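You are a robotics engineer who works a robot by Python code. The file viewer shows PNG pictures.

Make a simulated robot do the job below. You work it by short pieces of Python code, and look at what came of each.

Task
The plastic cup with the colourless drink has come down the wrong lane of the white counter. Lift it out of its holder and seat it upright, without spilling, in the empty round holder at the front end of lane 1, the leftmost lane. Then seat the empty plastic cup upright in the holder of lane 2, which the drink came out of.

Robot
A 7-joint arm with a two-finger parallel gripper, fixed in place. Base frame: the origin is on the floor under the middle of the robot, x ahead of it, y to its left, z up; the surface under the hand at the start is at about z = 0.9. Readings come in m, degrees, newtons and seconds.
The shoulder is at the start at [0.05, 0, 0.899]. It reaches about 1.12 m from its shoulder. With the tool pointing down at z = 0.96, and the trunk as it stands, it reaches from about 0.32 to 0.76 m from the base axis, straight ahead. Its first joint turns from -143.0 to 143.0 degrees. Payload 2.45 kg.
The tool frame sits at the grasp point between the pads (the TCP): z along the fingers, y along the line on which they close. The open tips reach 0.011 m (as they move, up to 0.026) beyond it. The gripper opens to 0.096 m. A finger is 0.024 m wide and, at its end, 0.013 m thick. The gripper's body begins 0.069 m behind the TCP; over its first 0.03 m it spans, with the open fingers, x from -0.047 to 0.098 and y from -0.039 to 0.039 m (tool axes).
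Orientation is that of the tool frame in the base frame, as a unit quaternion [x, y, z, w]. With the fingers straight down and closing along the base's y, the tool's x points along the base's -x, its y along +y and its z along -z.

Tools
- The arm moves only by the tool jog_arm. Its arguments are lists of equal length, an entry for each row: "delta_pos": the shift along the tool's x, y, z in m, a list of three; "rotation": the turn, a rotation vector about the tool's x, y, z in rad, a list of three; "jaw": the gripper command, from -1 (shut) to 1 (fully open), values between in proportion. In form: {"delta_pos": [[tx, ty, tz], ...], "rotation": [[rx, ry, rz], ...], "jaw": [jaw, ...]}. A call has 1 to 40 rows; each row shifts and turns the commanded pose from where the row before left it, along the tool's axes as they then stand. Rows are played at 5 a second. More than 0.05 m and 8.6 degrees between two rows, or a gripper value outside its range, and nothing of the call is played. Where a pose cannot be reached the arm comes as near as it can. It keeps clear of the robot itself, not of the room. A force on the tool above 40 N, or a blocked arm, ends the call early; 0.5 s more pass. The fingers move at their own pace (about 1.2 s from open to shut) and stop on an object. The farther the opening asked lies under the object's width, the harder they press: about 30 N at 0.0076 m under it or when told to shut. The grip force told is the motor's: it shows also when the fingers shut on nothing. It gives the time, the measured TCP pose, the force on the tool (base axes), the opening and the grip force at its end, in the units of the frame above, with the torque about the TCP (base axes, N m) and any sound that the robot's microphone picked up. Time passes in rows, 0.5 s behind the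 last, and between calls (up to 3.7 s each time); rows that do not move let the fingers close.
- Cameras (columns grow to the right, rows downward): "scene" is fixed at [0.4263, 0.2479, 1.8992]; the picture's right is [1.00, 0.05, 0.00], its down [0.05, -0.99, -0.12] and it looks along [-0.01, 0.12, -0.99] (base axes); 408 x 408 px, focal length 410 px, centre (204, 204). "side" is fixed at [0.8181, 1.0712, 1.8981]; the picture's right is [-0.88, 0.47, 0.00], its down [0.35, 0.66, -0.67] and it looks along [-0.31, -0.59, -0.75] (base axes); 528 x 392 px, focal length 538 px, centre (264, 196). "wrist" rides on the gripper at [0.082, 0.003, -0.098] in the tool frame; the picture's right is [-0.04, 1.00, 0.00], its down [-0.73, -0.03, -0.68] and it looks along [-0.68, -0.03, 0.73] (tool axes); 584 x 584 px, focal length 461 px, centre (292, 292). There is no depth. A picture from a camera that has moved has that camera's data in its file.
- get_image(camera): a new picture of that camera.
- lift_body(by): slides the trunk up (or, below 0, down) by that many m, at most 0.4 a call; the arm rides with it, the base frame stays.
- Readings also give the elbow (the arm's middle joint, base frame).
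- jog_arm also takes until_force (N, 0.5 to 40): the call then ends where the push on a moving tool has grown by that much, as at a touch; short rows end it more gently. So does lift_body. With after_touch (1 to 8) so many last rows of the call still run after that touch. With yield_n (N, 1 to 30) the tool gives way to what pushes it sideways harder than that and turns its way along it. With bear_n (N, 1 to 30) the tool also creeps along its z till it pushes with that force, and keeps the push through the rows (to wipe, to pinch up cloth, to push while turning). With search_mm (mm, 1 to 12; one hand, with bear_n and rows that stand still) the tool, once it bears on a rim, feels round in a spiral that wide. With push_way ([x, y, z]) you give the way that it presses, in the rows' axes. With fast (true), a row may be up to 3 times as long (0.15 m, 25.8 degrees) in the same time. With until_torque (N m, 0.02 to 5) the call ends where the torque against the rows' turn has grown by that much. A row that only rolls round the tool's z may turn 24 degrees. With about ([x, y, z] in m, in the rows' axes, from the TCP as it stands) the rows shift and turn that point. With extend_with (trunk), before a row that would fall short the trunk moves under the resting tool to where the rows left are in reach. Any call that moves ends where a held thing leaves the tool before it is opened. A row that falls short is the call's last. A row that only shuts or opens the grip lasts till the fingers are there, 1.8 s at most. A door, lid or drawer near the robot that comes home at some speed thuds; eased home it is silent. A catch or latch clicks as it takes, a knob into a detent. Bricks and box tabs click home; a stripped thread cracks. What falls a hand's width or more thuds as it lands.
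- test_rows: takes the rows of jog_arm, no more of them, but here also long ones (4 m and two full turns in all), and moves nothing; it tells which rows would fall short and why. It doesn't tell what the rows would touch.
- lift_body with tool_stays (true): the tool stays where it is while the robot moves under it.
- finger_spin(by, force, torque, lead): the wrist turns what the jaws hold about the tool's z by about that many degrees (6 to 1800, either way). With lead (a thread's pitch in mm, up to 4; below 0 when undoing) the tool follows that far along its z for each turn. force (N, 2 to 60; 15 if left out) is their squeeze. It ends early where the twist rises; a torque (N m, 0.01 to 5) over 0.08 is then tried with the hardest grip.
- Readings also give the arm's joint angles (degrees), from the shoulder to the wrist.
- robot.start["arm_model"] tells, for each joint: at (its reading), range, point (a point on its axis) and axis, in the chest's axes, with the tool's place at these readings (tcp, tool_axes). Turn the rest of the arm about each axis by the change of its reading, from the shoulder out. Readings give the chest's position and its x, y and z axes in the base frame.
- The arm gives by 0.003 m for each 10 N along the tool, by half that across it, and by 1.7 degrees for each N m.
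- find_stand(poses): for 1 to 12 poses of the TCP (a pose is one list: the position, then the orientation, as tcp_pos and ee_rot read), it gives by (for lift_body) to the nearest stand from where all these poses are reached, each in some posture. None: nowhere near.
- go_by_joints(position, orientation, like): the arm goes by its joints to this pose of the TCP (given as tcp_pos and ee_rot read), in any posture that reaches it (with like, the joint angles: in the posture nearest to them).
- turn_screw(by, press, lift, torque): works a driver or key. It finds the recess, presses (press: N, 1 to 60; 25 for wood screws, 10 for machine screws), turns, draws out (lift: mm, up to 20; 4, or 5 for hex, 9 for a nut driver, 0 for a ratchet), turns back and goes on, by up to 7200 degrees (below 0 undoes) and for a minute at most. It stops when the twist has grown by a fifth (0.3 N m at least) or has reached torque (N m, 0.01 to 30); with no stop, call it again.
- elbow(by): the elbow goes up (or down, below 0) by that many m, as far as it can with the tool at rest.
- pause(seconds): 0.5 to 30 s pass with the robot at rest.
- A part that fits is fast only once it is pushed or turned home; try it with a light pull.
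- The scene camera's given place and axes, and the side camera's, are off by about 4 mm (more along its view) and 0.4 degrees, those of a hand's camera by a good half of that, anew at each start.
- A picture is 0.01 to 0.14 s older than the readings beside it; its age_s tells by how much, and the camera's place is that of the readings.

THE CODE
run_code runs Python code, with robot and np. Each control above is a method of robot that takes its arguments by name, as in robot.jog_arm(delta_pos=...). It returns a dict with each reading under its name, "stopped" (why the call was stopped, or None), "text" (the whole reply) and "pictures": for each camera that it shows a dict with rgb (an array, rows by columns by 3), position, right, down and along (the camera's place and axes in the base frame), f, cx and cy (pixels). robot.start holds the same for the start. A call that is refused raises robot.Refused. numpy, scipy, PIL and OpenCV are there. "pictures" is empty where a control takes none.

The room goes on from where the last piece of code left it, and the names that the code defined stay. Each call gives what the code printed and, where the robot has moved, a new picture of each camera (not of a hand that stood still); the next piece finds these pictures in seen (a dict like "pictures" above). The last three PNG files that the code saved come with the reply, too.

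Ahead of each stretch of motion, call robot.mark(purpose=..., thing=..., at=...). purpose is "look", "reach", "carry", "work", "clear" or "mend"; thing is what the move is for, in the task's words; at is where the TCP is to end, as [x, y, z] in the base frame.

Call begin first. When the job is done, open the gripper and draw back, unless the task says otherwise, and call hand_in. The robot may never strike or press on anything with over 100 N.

Request:
begin()

```text
The code runs in /workdir/runs/start0.
t: 0.0
tcp_pos: [0.4931, 0.0078, 1.2068]
ee_rot: [0.0, 1.0, 0.0, 0.0]
contact_force: [0.8, 0.8, -0.3]
wrist_torque: [0.02, -0.04, 0.02]
finger_gap: 0.0959
gripper_force: 0.0
joint angles: [-4.8, 4.7, 2.2, 15.5, -4.3, 34.6, 2.7]
elbow: [0.2632, 0.0005, 1.4676]
trunk travel left (down, up): [-0.559, 0.081]
chest position: [-0.0002, 0.0002, 0.9841]
chest axes: [[1.0, -0.0002, 0.0], [0.0002, 1.0, -0.0001], [0.0, 0.0001, 1.0]]
at 0 s; pictures: scene, wrist, side
```

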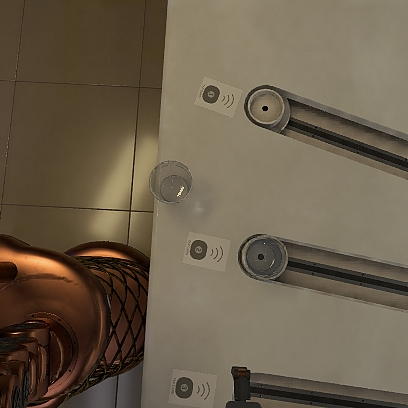

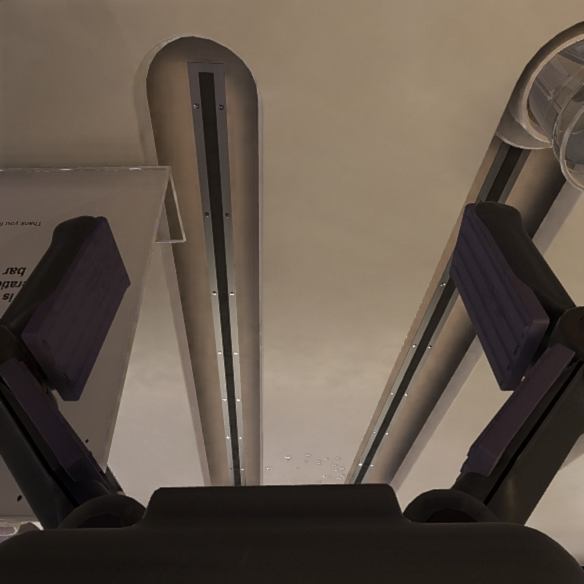

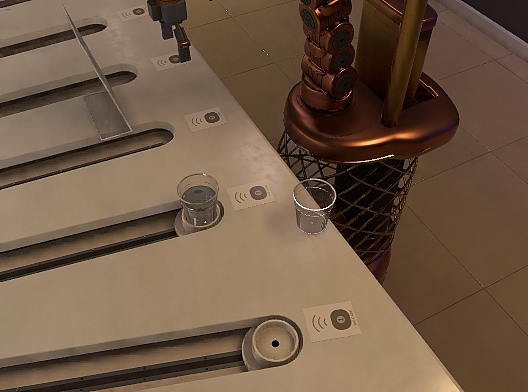

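```python
from PIL import Image
import cv2, json
S=robot.start
print(S.keys())
print(S['arm_model'])
for k,p in S['pictures'].items():
    print(k,{a:b for a,b in p.items() if a!='rgb'}, p['rgb'].shape)
def crop(p,box,scale,name,gain=1.0):
    im=Image.fromarray(np.clip(p['rgb'].astype(float)*gain,0,255).astype(np.uint8)).crop(box)
    im=im.resize((im.width*scale,im.height*scale),Image.BICUBIC); im.save(name)
P=S['pictures']
crop(P['scene'],(130,60,330,310),5,'a.png',1.4)
crop(P['side'],(160,150,360,260),6,'b.png',1.4)
crop(P['side'],(220,290,380,392),6,'c.png',1.4)
```

```text
dict_keys(['stopped', 'text', 't', 'tcp_pos', 'ee_rot', 'contact_force', 'wrist_torque', 'finger_gap', 'gripper_force', 'joint angles', 'elbow', 'trunk travel left (down, up)', 'chest position', 'chest axes', 'pictures', 'arm_model'])
{'at': [-4.81, 4.66, 2.16, 15.5, -4.31, 34.65, 2.73], 'range': [[-141.0, 141.0], [-24.0, 37.0], [-36.0, 36.0], [-17.0, 37.0], [-164.0, 164.0], [-39.0, 39.0], [-172.0, 172.0]], 'point': [[0.05, -0.0001, -0.0849], [0.0669, 0.0013, 0.1383], [0.1007, 0.0015, 0.2735], [0.2626, -0.0033, 0.4848], [0.3302, -0.0001, 0.5016], [0.4948, 0.0077, 0.4344], [0.4948, 0.0077, 0.3744]], 'axis': [[0.0, 0.0001, -1.0], [-0.2514, 2.9894, 0.0003], [1.9338, 0.1627, -0.4835], [-0.2618, 3.9807, 0.2921], [0.9695, 0.0461, 0.2407], [-0.1426, 2.9966, 0.0004], [-0.0004, 0.0001, -1.0]], 'slides': [False, False, False, False, False, False, False], 'tcp': [0.4947, 0.0077, 0.2228], 'tool_axes': [[-1.0, 0.0001, 0.0004], [0.0001, 1.0, 0.0001], [-0.0004, 0.0001, -1.0]]}
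scene {'position': array([0.4263, 0.2479, 1.8992]), 'right': array([0.9985, 0.0544, 0.    ]), 'down': array([ 0.0541, -0.9915, -0.1184]), 'along': array([-0.0064,  0.1183, -0.993 ]), 'f': 409.6, 'cx': 204.0, 'cy': 204.0, 'age_s': 0.086} (408, 408, 3)
wrist {'position': array([0.4114, 0.0107, 1.3045]), 'right': array([0.0397, 0.9992, 0.002 ]), 'down': array([ 0.7332, -0.0305,  0.6793]), 'along': array([ 0.6788, -0.0254, -0.7339]), 'f': 461.2, 'cx': 292.0, 'cy': 292.0, 'age_s': 0.097} (584, 584, 3)
side {'position': array([0.8181, 1.0712, 1.8981]), 'right': array([-0.8849,  0.4658,  0.    ]), 'down': array([ 0.3476,  0.6605, -0.6655]), 'along': array([-0.31  , -0.5889, -0.7464]), 'f': 538.5, 'cx': 264.0, 'cy': 196.0, 'age_s': 0.081} (392, 528, 3)
at 0 s; pictures: a.png, b.png, c.png
```

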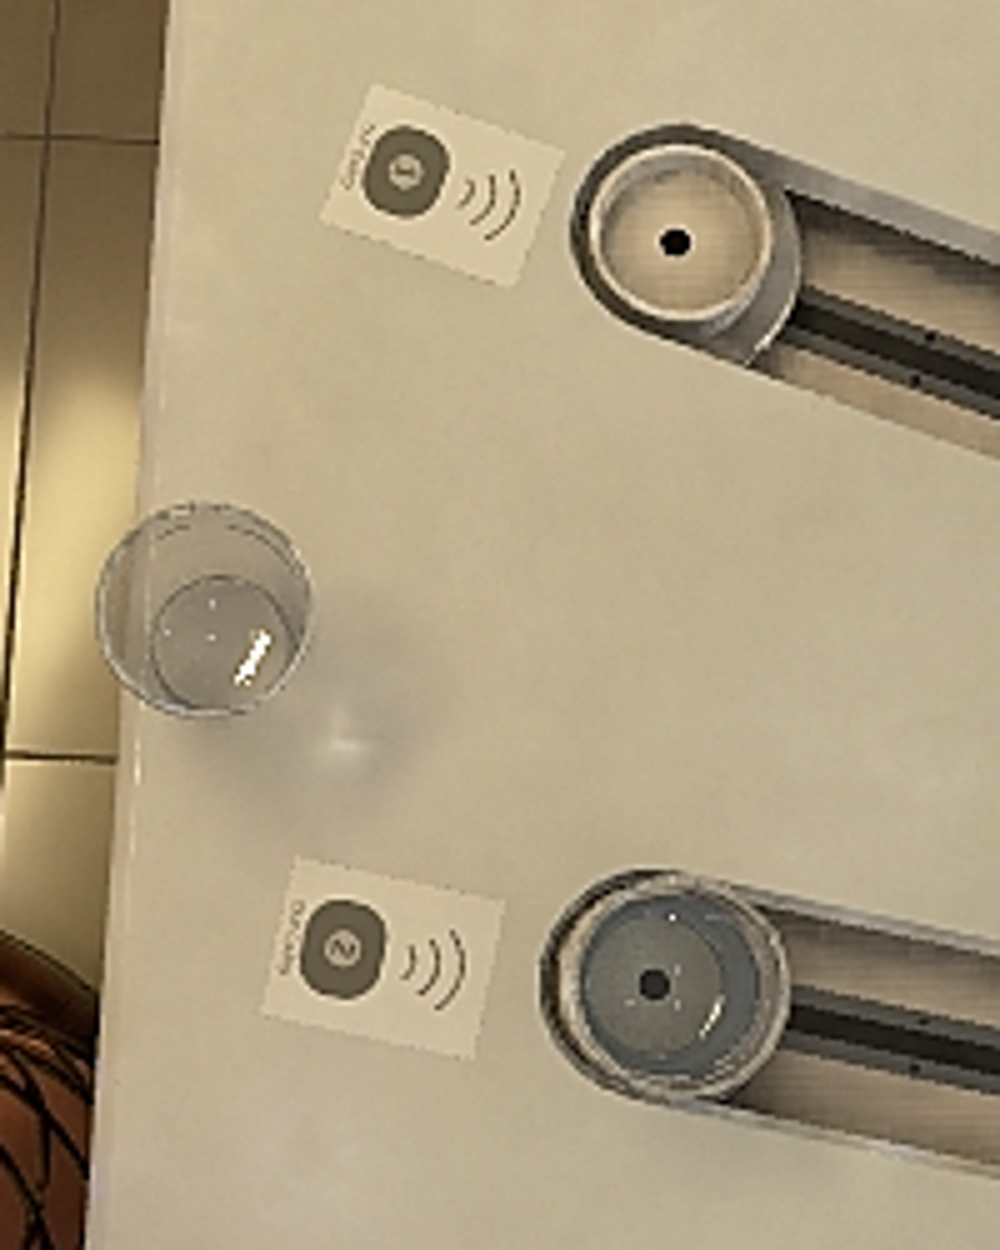

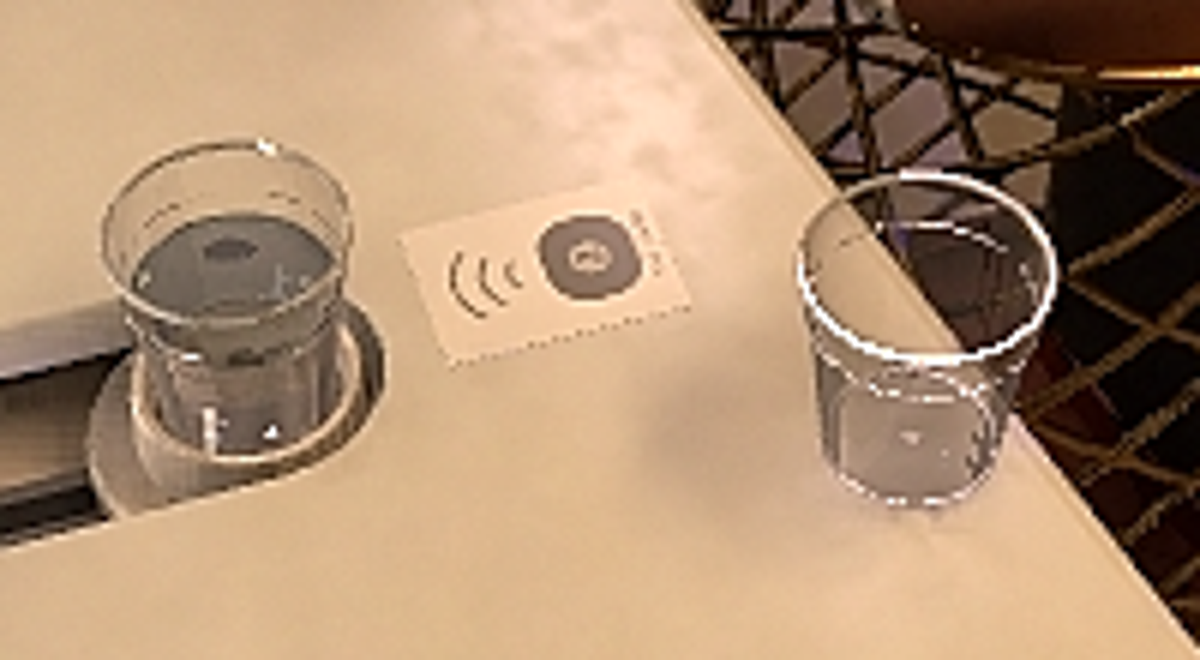

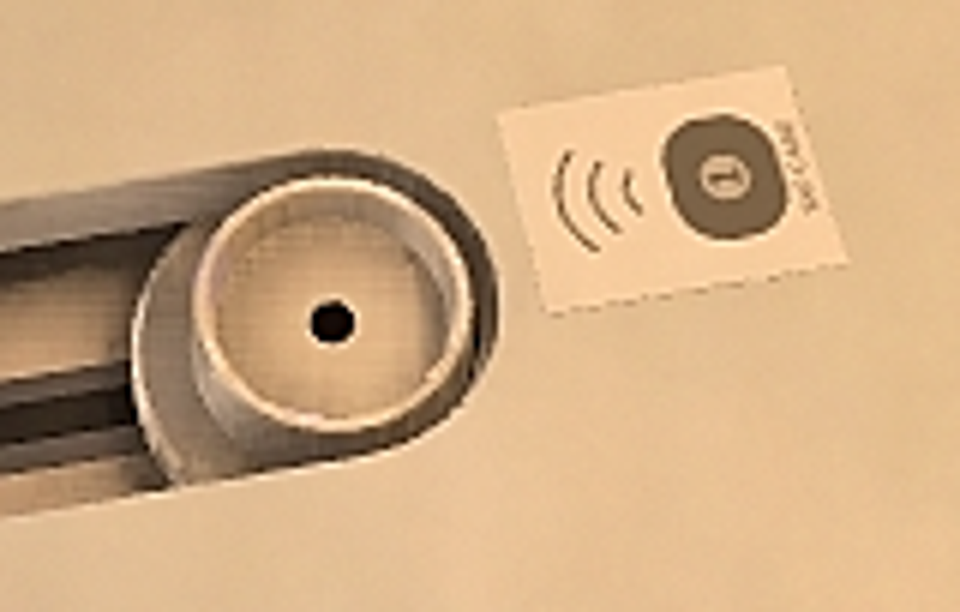

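```python
def ray(p,u,v):
    d=p['along']+p['right']*(u-p['cx'])/p['f']+p['down']*(v-p['cy'])/p['f']
    return p['position'],d/np.linalg.norm(d)
def tri(obs):
    A=np.zeros((3,3));b=np.zeros(3);R=[]
    for p,u,v in obs:
        o,d=ray(p,u,v);M=np.eye(3)-np.outer(d,d);A+=M;b+=M@o;R.append((o,M))
    x=np.linalg.solve(A,b)
    return x,[round(float(np.linalg.norm(M@(x-o))),4) for o,M in R]
def proj(p,X):
    d=np.atleast_2d(X)-p['position'];z=d@p['along']
    return np.stack([p['cx']+p['f']*(d@p['right'])/z,p['cy']+p['f']*(d@p['down'])/z],-1)
def onz(p,u,v,z):
    o,d=ray(p,u,v);return o+d*(z-o[2])/d[2]
sc=P['scene'];sd=P['side'];wr=P['wrist']
a=lambda x,y:(sc,130+x/5,60+y/5)
b=lambda x,y:(sd,160+x/6,150+y/6)
c=lambda x,y:(sd,220+x/6,290+y/6)
np.set_printoptions(precision=4,suppress=True)
print('lab1',tri([a(405,172),c(726,177)]))
print('lab2',tri([a(342,949),b(590,258)]))
print('l1 corners',tri([a(375,84),c(849,263)]),tri([a(566,151),c(548,316)]),tri([a(514,290),c(497,112)]),tri([a(320,217),c(783,65)]))
print('l2 corners',tri([a(297,857),b(693,308)]),tri([a(505,901),b(452,364)]),tri([a(473,1060),b(399,236)]))
print('hole1',tri([a(676,242),c(332,322)]))
print('rim1',tri([a(680,233),c(333,304)]))
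print('drink rim',tri([a(678,986),b(228,234)]))
print('empty rim',tri([a(205,610),b(928,268)]))
print('empty base',tri([a(221,644),b(912,437)]))
# averaged pictures
avg={}
for cam in ['scene','side','wrist']:
    L=[robot.get_image(camera=cam)['pictures'][cam] for i in range(6)]
    q=dict(L[0]);q['rgb']=np.mean([l['rgb'] for l in L],0);avg[cam]=q
crop(avg['scene'],(225,70,305,150),12,'a.png',1.4)
crop(avg['scene'],(225,218,305,298),12,'b.png',1.4)
crop(avg['side'],(165,165,235,245),12,'c.png',1.4)
```

```text
lab1 (array([0.4199, 0.6537, 0.8882]), [0.0027, 0.0027])
lab2 (array([0.4091, 0.2561, 0.8868]), [0.0034, 0.0034])
l1 corners (array([0.4014, 0.7004, 0.8882]), [0.0034, 0.0034]) (array([0.5018, 0.6694, 0.8883]), [0.0029, 0.0029]) (array([0.478 , 0.5943, 0.8884]), [0.0034, 0.0034]) (array([0.3779, 0.6266, 0.8898]), [0.0025, 0.0025])
l2 corners (array([0.3841, 0.3002, 0.8858]), [0.0038, 0.0038]) (array([0.4874, 0.284 , 0.8902]), [0.0038, 0.0038]) (array([0.4754, 0.2062, 0.8862]), [0.0042, 0.0042])
hole1 (array([0.5626, 0.6301, 0.8712]), [0.0026, 0.0026])
rim1 (array([0.5626, 0.6302, 0.8845]), [0.0027, 0.0027])
drink rim (array([0.5621, 0.2472, 0.9714]), [0.0033, 0.0033])
empty rim (array([0.3406, 0.4035, 0.9899]), [0.0033, 0.0033])
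empty base (array([0.3403, 0.4039, 0.8888]), [0.0035, 0.0035])
at 0 s; pictures: a.png, b.png, c.png
```

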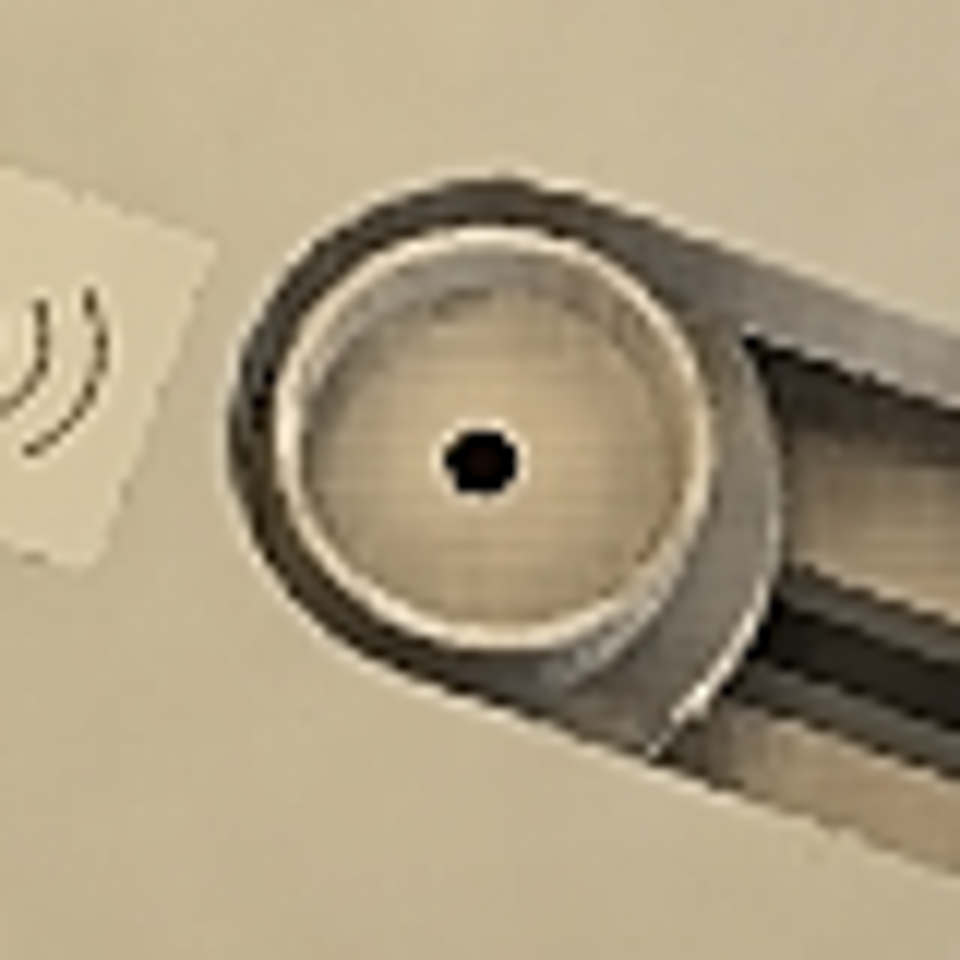

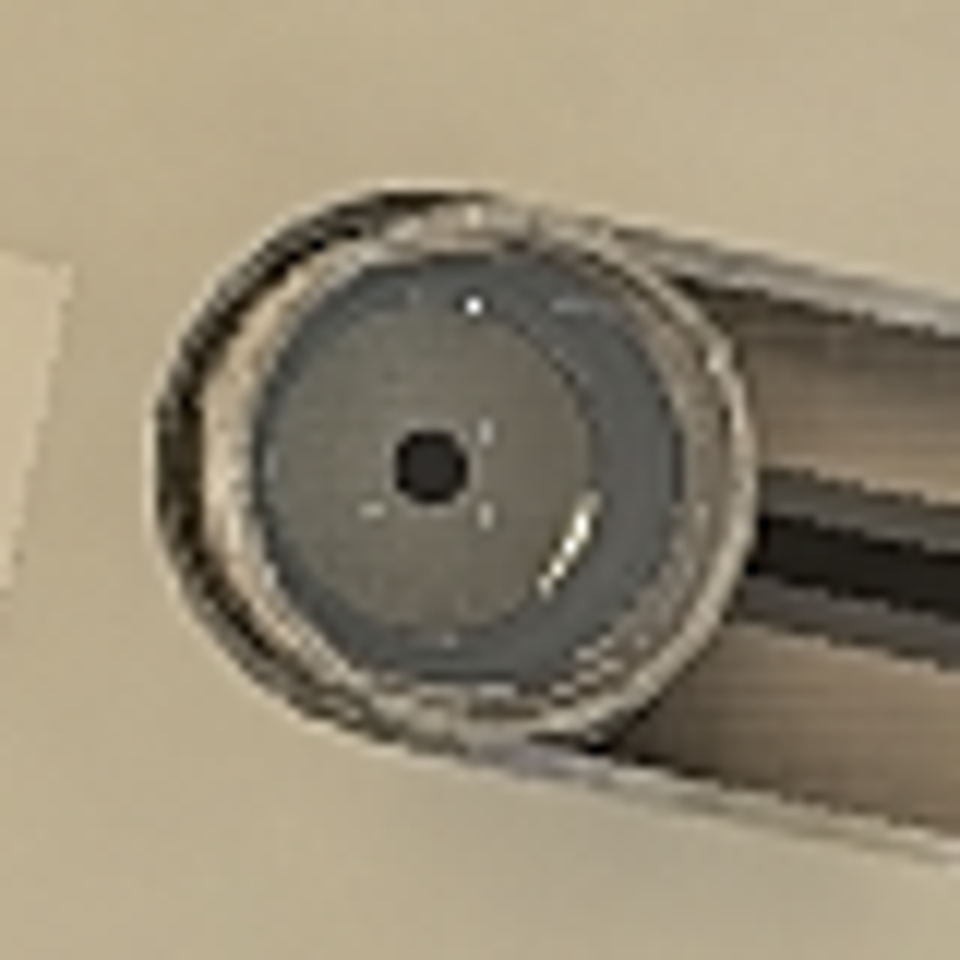

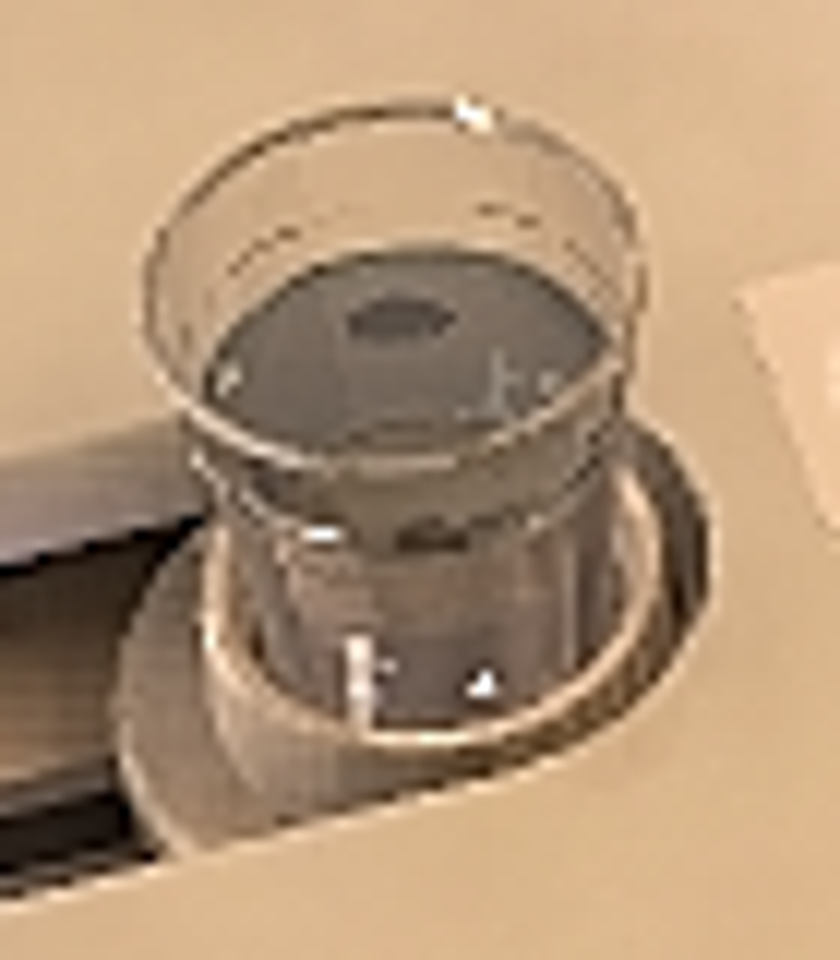

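```python
from scipy.spatial.transform import Rotation as Rot, Slerp
from PIL import ImageDraw
def circ(c,r,n=60):
    t=np.linspace(0,2*np.pi,n,endpoint=False);return np.array(c)+r*np.stack([np.cos(t),np.sin(t),0*t],1)
def over(p,box,scale,name,sets=(),gain=1.3):
    im=Image.fromarray(np.clip(p['rgb'].astype(float)*gain,0,255).astype(np.uint8)).crop(box)
    im=im.resize((int(im.width*scale),int(im.height*scale)),Image.BICUBIC);d=ImageDraw.Draw(im)
    for X,col in sets:
        for u,v in proj(p,X):
            x,y=(u-box[0])*scale,(v-box[1])*scale;d.ellipse([x-1.5,y-1.5,x+1.5,y+1.5],fill=col)
    im.save(name)
over(avg['side'],(280,170,350,245),13,'a.png')
over(avg['scene'],(140,150,205,215),14,'b.png')
over(avg['side'],(40,0,260,170),5,'c.png')
def Rg(head,tilt):
    h,t=np.radians(head),np.radians(tilt)
    z=np.array([np.cos(h)*np.cos(t),np.sin(h)*np.cos(t),-np.sin(t)])
    x=np.array([np.cos(h)*np.sin(t),np.sin(h)*np.sin(t),np.cos(t)])
    return Rot.from_matrix(np.stack([x,np.cross(z,x),z],1))
for nm,pos in [('drink',[0.562,0.247,0.935]),('lane1',[0.5626,0.63,0.935]),('empty',[0.34,0.404,0.95])]:
    for tilt in (20,30):
        out=[]
        for head in (45,60,75,90,105,120,140,160):
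            r=robot.find_stand(poses=[pos+list(Rg(head,tilt).as_quat())])
            out.append((head,r.get('by')))
        print(nm,tilt,out)
print(r['text'])
```

```text
drink 20 [(45, -0.1), (60, 0.0), (75, 0.0), (90, 0.0), (105, 0.0), (120, 0.0), (140, None), (160, None)]
drink 30 [(45, 0.0), (60, 0.0), (75, 0.0), (90, 0.0), (105, 0.0), (120, 0.0), (140, 0.0), (160, None)]
lane1 20 [(45, 0.0), (60, 0.0), (75, 0.0), (90, 0.0), (105, 0.0), (120, None), (140, None), (160, None)]
lane1 30 [(45, 0.0), (60, 0.0), (75, 0.0), (90, 0.0), (105, 0.0), (120, None), (140, None), (160, None)]
empty 20 [(45, -0.3), (60, -0.3), (75, -0.2), (90, -0.1), (105, 0.0), (120, 0.0), (140, 0.0), (160, 0.0)]
empty 30 [(45, -0.2), (60, -0.2), (75, -0.2), (90, 0.0), (105, 0.0), (120, 0.0), (140, 0.0), (160, 0.0)]
by: 0.0
at 0 s; pictures: scene, wrist, side, a.png, b.png, c.png
```

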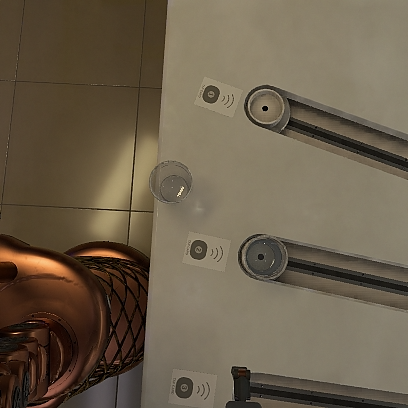

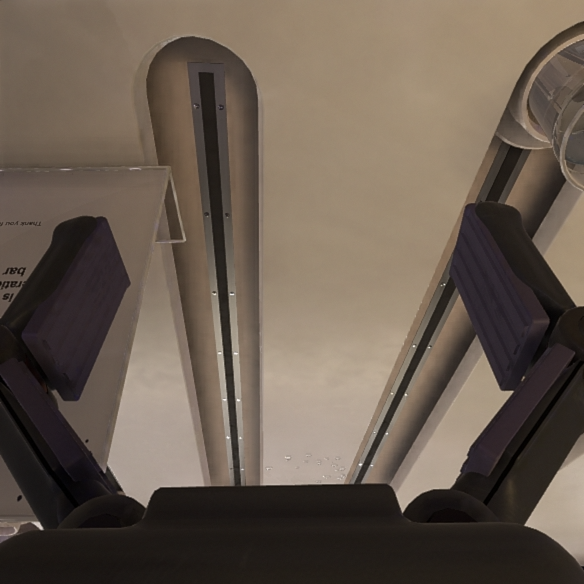

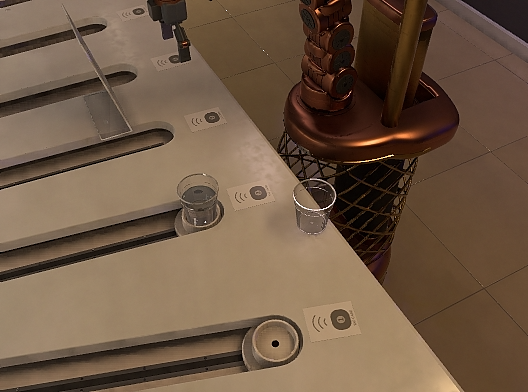

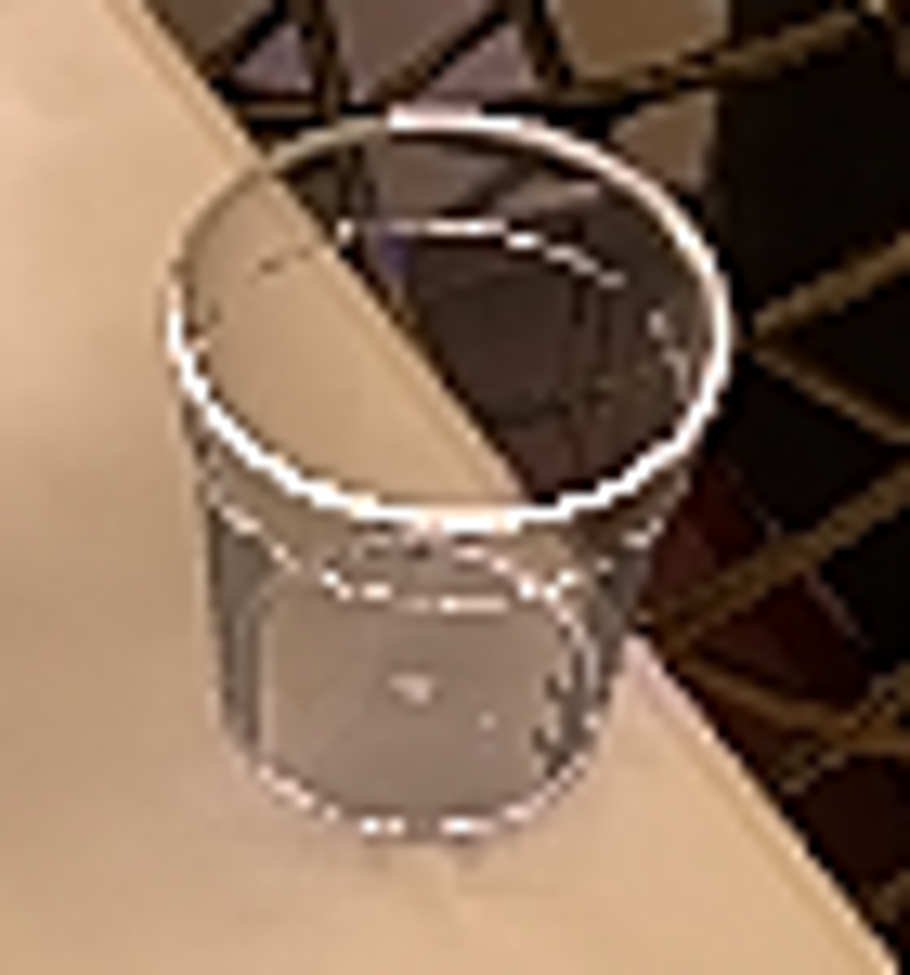

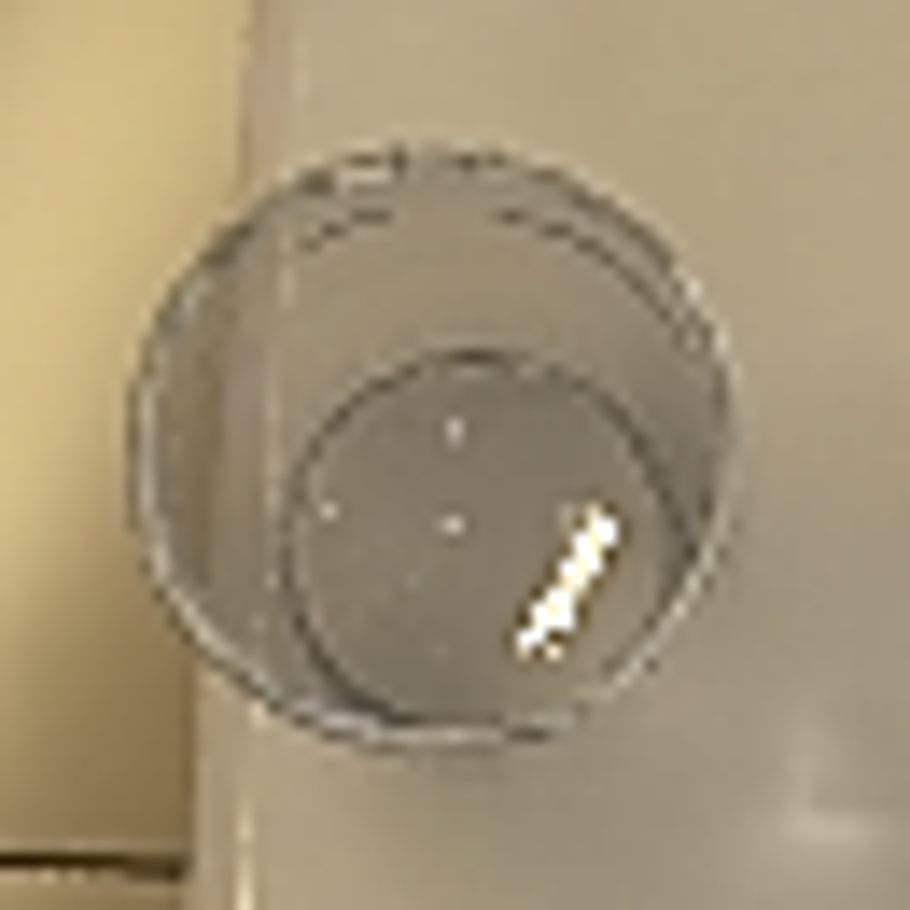

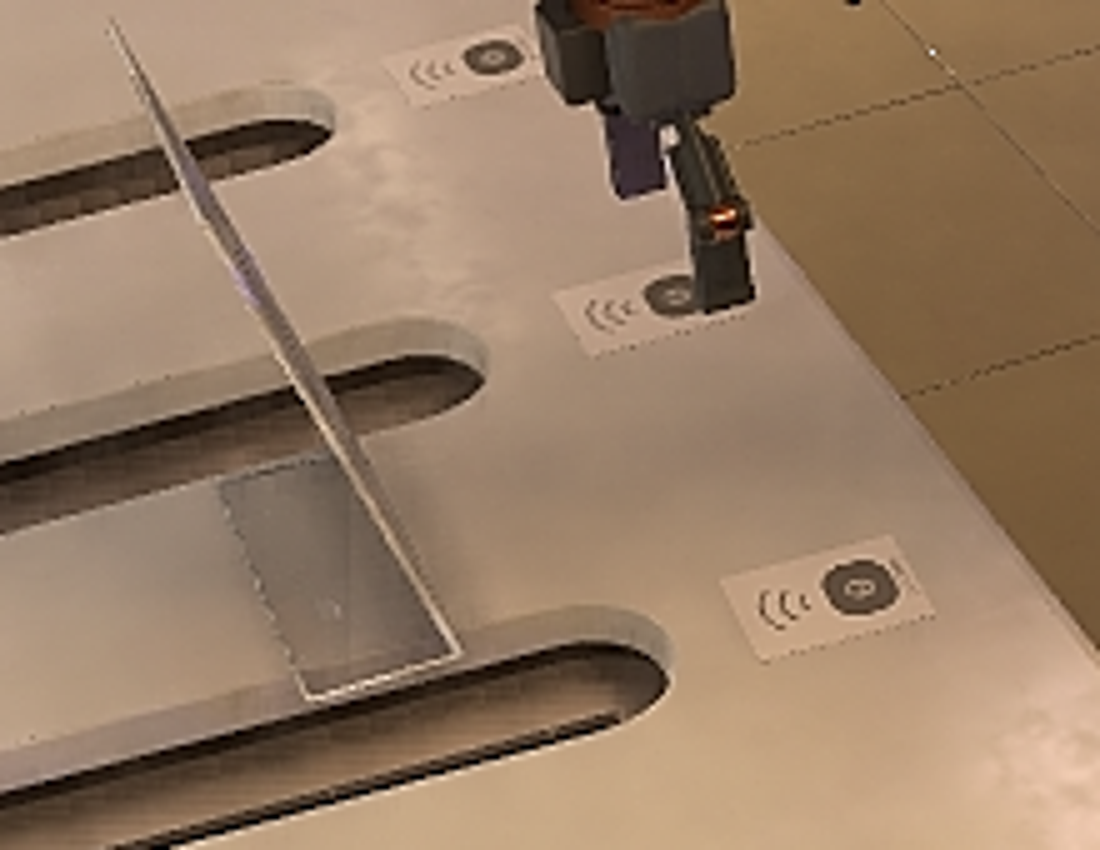

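```python
from scipy.optimize import least_squares
s=lambda x,y:(sd,40+x/5,y/5)
print('sign front corner',tri([s(461,654),(wr,170,167)]),'back',tri([s(309,699),(wr,186,242)]))
def fitc(obs,x0):
    def res(x):
        return [np.linalg.norm(onz(p,u,v,x[2])[:2]-x[:2])-x[3] for p,u,v in obs]
    r=least_squares(res,x0);return r.x,np.std(r.fun)
def fitz(obs,z):
    Q=np.array([onz(p,u,v,z)[:2] for p,u,v in obs])
    r=least_squares(lambda x:np.linalg.norm(Q-x[:2],axis=1)-x[2],list(Q.mean(0))+[0.04]);return r.x,np.std(r.fun)
e=lambda x,y:(sd,280+x/13,170+y/13)
print('rim',fitz([e(*q) for q in [(440,120),(600,160),(722,320),(640,470),(470,522),(300,485),(175,330),(250,180)]],0.99))
for z in (0.96,0.965,0.97):print('step',z,fitz([e(*q) for q in [(440,228),(610,277),(680,360),(650,530),(470,603),(350,590),(230,520),(270,265)]],z))
print('base',fitz([e(*q) for q in [(420,828),(290,790),(560,775),(590,670),(520,575),(440,545)]],0.889))
AM=S['arm_model']
def fk(q,chest=np.array(S['chest position'])):
    T=np.eye(4);pts=[]
    for i in range(7):
        ax=np.array(AM['axis'][i]);p=np.array(AM['point'][i])
        pts.append(T[:3,:3]@p+T[:3,3]+chest)
        R=Rot.from_rotvec(ax*np.radians(q[i]-AM['at'][i])).as_matrix()
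        M=np.eye(4);M[:3,:3]=R;M[:3,3]=p-R@p;T=T@M
    return T[:3,:3]@np.array(AM['tcp'])+T[:3,3]+chest,Rot.from_matrix(T[:3,:3]@np.array(AM['tool_axes']).T),np.array(pts)
def rows(p0,R0,path,jaw):
    dp=[];dr=[]
    for p,R in path:
        dp.append(R0.inv().apply(np.array(p)-p0).tolist());dr.append((R0.inv()*R).as_rotvec().tolist());p0,R0=np.array(p),R
    J=list(jaw) if hasattr(jaw,'__len__') else [jaw]*len(dp)
    return dict(delta_pos=dp,rotation=dr,jaw=[float(j) for j in J])
def bez(ctrl,R0,R1,n,ease=True):
    from math import comb
    C=np.array(ctrl,float);m=len(C)-1
    tt=np.linspace(0,1,400);B=sum(comb(m,i)*(tt**i*(1-tt)**(m-i))[:,None]*C[i] for i in range(m+1))
    L=np.r_[0,np.cumsum(np.linalg.norm(np.diff(B,axis=0),axis=1))]+tt*1e-9;L/=L[-1]
    u=np.arange(1,n+1)/n
    if ease:u=0.5-0.5*np.cos(np.pi*u)
    sl=Slerp([0,1],Rot.concatenate([R0,R1]))
    return [(np.array([np.interp(x,L,B[:,k]) for k in range(3)]),sl(min(x,1))) for x in u]
p0=np.array(S['tcp_pos']);R0=Rot.from_quat(S['ee_rot'])
def hv(h):return np.array([np.cos(np.radians(h)),np.sin(np.radians(h)),0])
Z=np.array([0,0,1.])
D=np.array([0.562,0.247,0.93]);L1=np.array([0.5626,0.63,0.93]);E=np.array([0.34,0.404,0.945])
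for head in (60,70,80,90):
  for tilt in (25,30):
    R=Rg(head,tilt)
    path=[(D-0.08*hv(head)+0.08*Z,R),(D,R),(D+0.06*Z,R),(L1+0.06*Z,Rg(90,tilt)),(L1,Rg(90,tilt)),(L1-0.09*hv(90)+0.05*Z,Rg(90,tilt)),
          (E-0.08*hv(120)+0.08*Z,Rg(120,tilt)),(E,Rg(120,tilt)),(E+0.04*Z,Rg(120,tilt)),(D+0.06*Z,R),(D,R)]
    print(head,tilt,robot.test_rows(**rows(p0,R0,path,1))['text'])
```

```text
sign front corner (array([ 0.6164, -0.1116,  0.8961]), [0.004, 0.004]) back (array([ 0.7028, -0.1121,  0.8993]), [0.0046, 0.0046])
rim (array([0.3374, 0.4035, 0.0472]), np.float64(0.0004717440539420134))
step 0.96 (array([0.3347, 0.3999, 0.0452]), np.float64(0.0005965655151657049))
step 0.965 (array([0.3373, 0.4035, 0.0449]), np.float64(0.0005933858673927547))
step 0.97 (array([0.3399, 0.4071, 0.0447]), np.float64(0.000590206219619759))
base (array([0.3379, 0.4036, 0.0341]), np.float64(0.00011564246963803632))
60 25 every row is in reach
60 30 every row is in reach
70 25 every row is in reach
70 30 every row is in reach
80 25 every row is in reach
80 30 every row is in reach
90 25 every row is in reach
90 30 every row is in reach
at 0 s; pictures: scene, wrist, side
```

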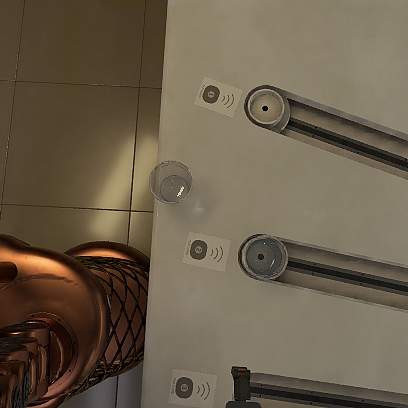

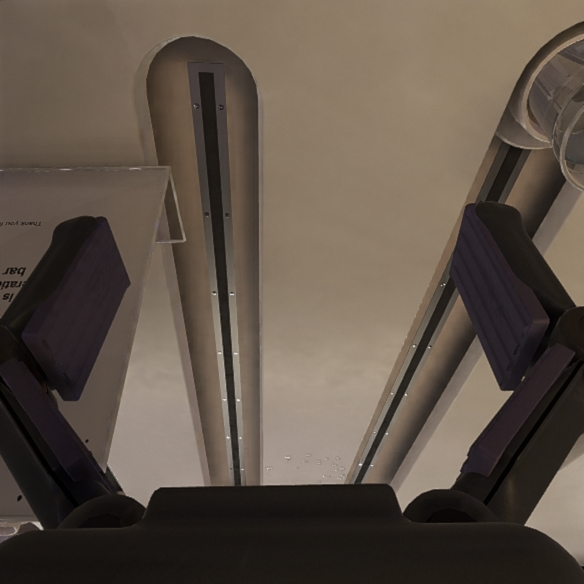

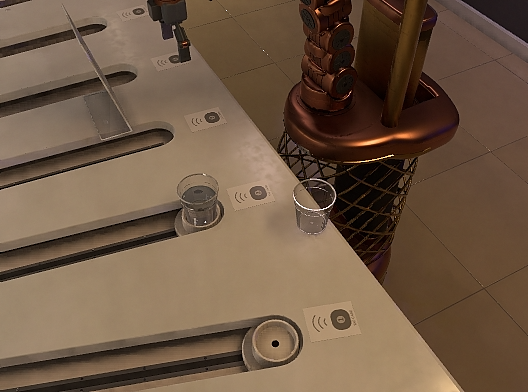

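```python
HEAD,TILT=80,25
RD=Rg(HEAD,TILT)
pre=np.array([0.562,0.247,0.935])-0.09*hv(HEAD)+0.08*Z
path=bez([p0,p0+[0.01,0.09,-0.02],pre+[-0.005,-0.02,0.08],pre],R0,RD,26)
W=np.array([p-0.23*R.apply([0,0,1]) for p,R in path]);print(W[::3],np.degrees((R0.inv()*RD).magnitude()))
rw=rows(p0,R0,path,1);t=robot.test_rows(**rw)['text'];print(t)
cmd=[p0,R0]
def go(path,jaw,**k):
    global last
    last=robot.jog_arm(**rows(cmd[0],cmd[1],path,jaw),**k)
    if last['stopped']: cmd[:]=[np.array(last['tcp_pos']),Rot.from_quat(last['ee_rot'])]
    else: cmd[:]=[np.array(path[-1][0]),path[-1][1]]
    print(last['text']);print('cmd',cmd[0],'rot err',np.degrees((cmd[1].inv()*Rot.from_quat(last['ee_rot'])).as_rotvec()))
    return last
if 'every row' in t and W[:,0].max()<0.54:
    robot.mark(purpose='reach',thing='plastic cup with the colourless drink',at=pre.tolist())
    go(path,1)
```

```text
[[ 0.4939  0.0079  1.4366]
 [ 0.5052  0.0089  1.4322]
 [ 0.5264  0.0073  1.4161]
 [ 0.5489 -0.0019  1.3791]
 [ 0.5613 -0.0187  1.3205]
 [ 0.5575 -0.0356  1.2505]
 [ 0.541  -0.0454  1.1848]
 [ 0.522  -0.0476  1.1367]
 [ 0.511  -0.047   1.1138]] 114.34363895197592
every row is in reach
at 0 s; pictures: scene, wrist, side
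```

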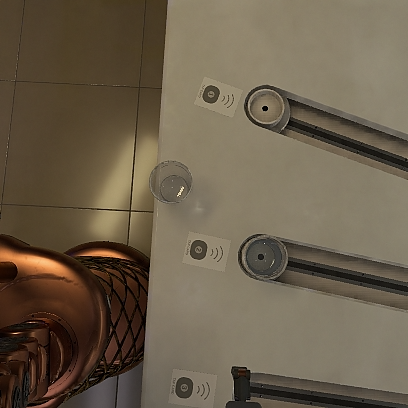

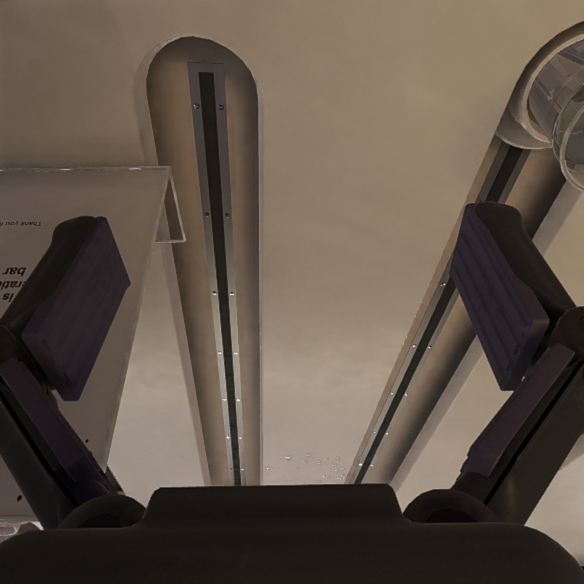

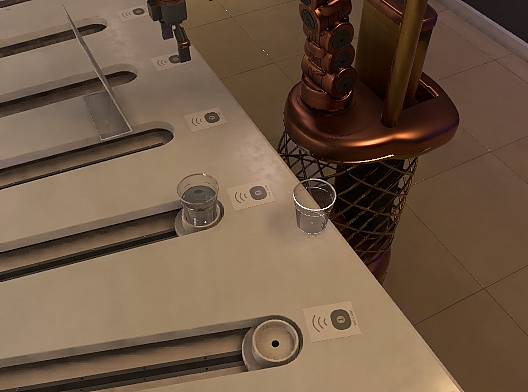

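```python
robot.mark(purpose='reach',thing='plastic cup with the colourless drink',at=pre.tolist())
go(path,1)
```

```text
t: 5.5
tcp_pos: [0.5477, 0.1583, 1.0158]
ee_rot: [0.645, 0.542, 0.413, -0.347]
contact_force: [-0.9, -0.9, -0.2]
wrist_torque: [0.02, -0.02, 0.0]
finger_gap: 0.0959
gripper_force: 0.0
joint angles: [-2.7, 9.5, 24.5, 26.8, 28.3, 17.5, 58.9]
elbow: [0.3497, -0.1531, 1.2662]
joints allow a turn about the tool's z of: [130.0, -240.0]
trunk travel left (down, up): [-0.559, 0.081]
chest position: [-0.0002, 0.0001, 0.9841]
chest axes: [[1.0, 0.0, 0.0], [0.0, 1.0, 0.0], [0.0, 0.0, 1.0]]
cmd [0.5464 0.1584 1.015 ] rot err [ 0.0702  0.2607 -0.0365]
at 6 s; pictures: scene, wrist, side
```

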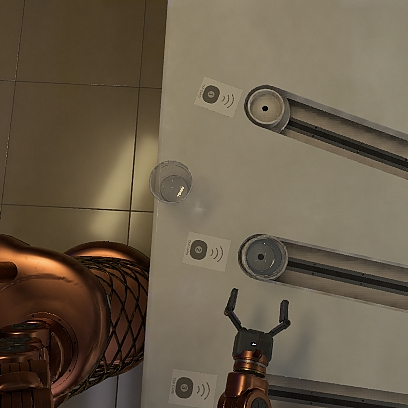

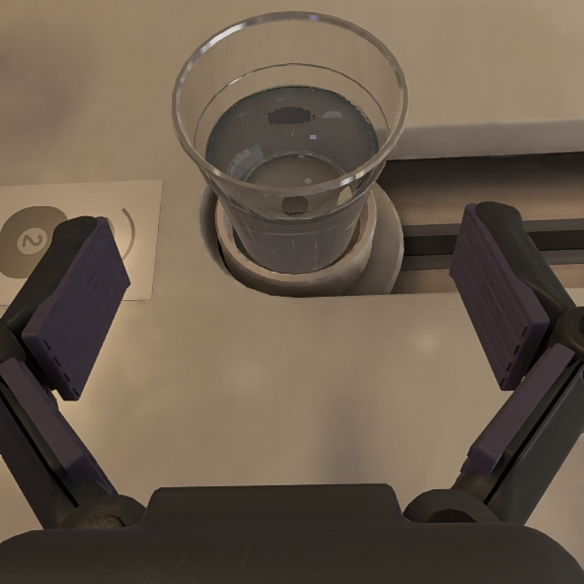

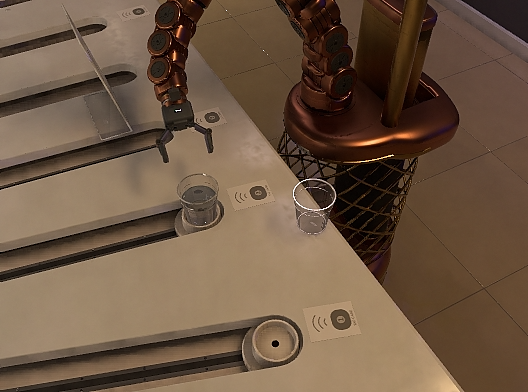

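```python
def grab(cams=('scene','side','wrist'),n=4):
    o={}
    for cam in cams:
        L=[robot.get_image(camera=cam)['pictures'][cam] for i in range(n)]
        q=dict(L[-1]);q['rgb']=np.mean([l['rgb'] for l in L],0);o[cam]=q
    return o
V1=grab();T1=last
w1=V1['wrist'];print({a:b for a,b in w1.items() if a!='rgb'})
over(w1,(140,0,440,310),4,'a.png',gain=1.6)
over(V1['scene'],(210,275,310,375),10,'b.png',[(np.array(last['tcp_pos'])+Rot.from_quat(last['ee_rot']).apply([[x,y,0.011] for x in (-.012,.012) for y in (-.048,.048)]),'red')],gain=1.8)
over(V1['side'],(145,95,225,175),12,'c.png',[(np.array(last['tcp_pos'])+Rot.from_quat(last['ee_rot']).apply([[x,y,0.011] for x in (-.012,.012) for y in (-.048,.048)]),'red')],gain=1.8)
```

```text
{'position': array([0.543 , 0.1046, 1.1293]), 'right': array([ 0.9814, -0.1881, -0.0378]), 'down': array([-0.1883, -0.9055, -0.3802]), 'along': array([ 0.0372,  0.3803, -0.9241]), 'f': 461.2, 'cx': 292.0, 'cy': 292.0, 'age_s': 0.103}
at 6 s; pictures: a.png, b.png, c.png
```

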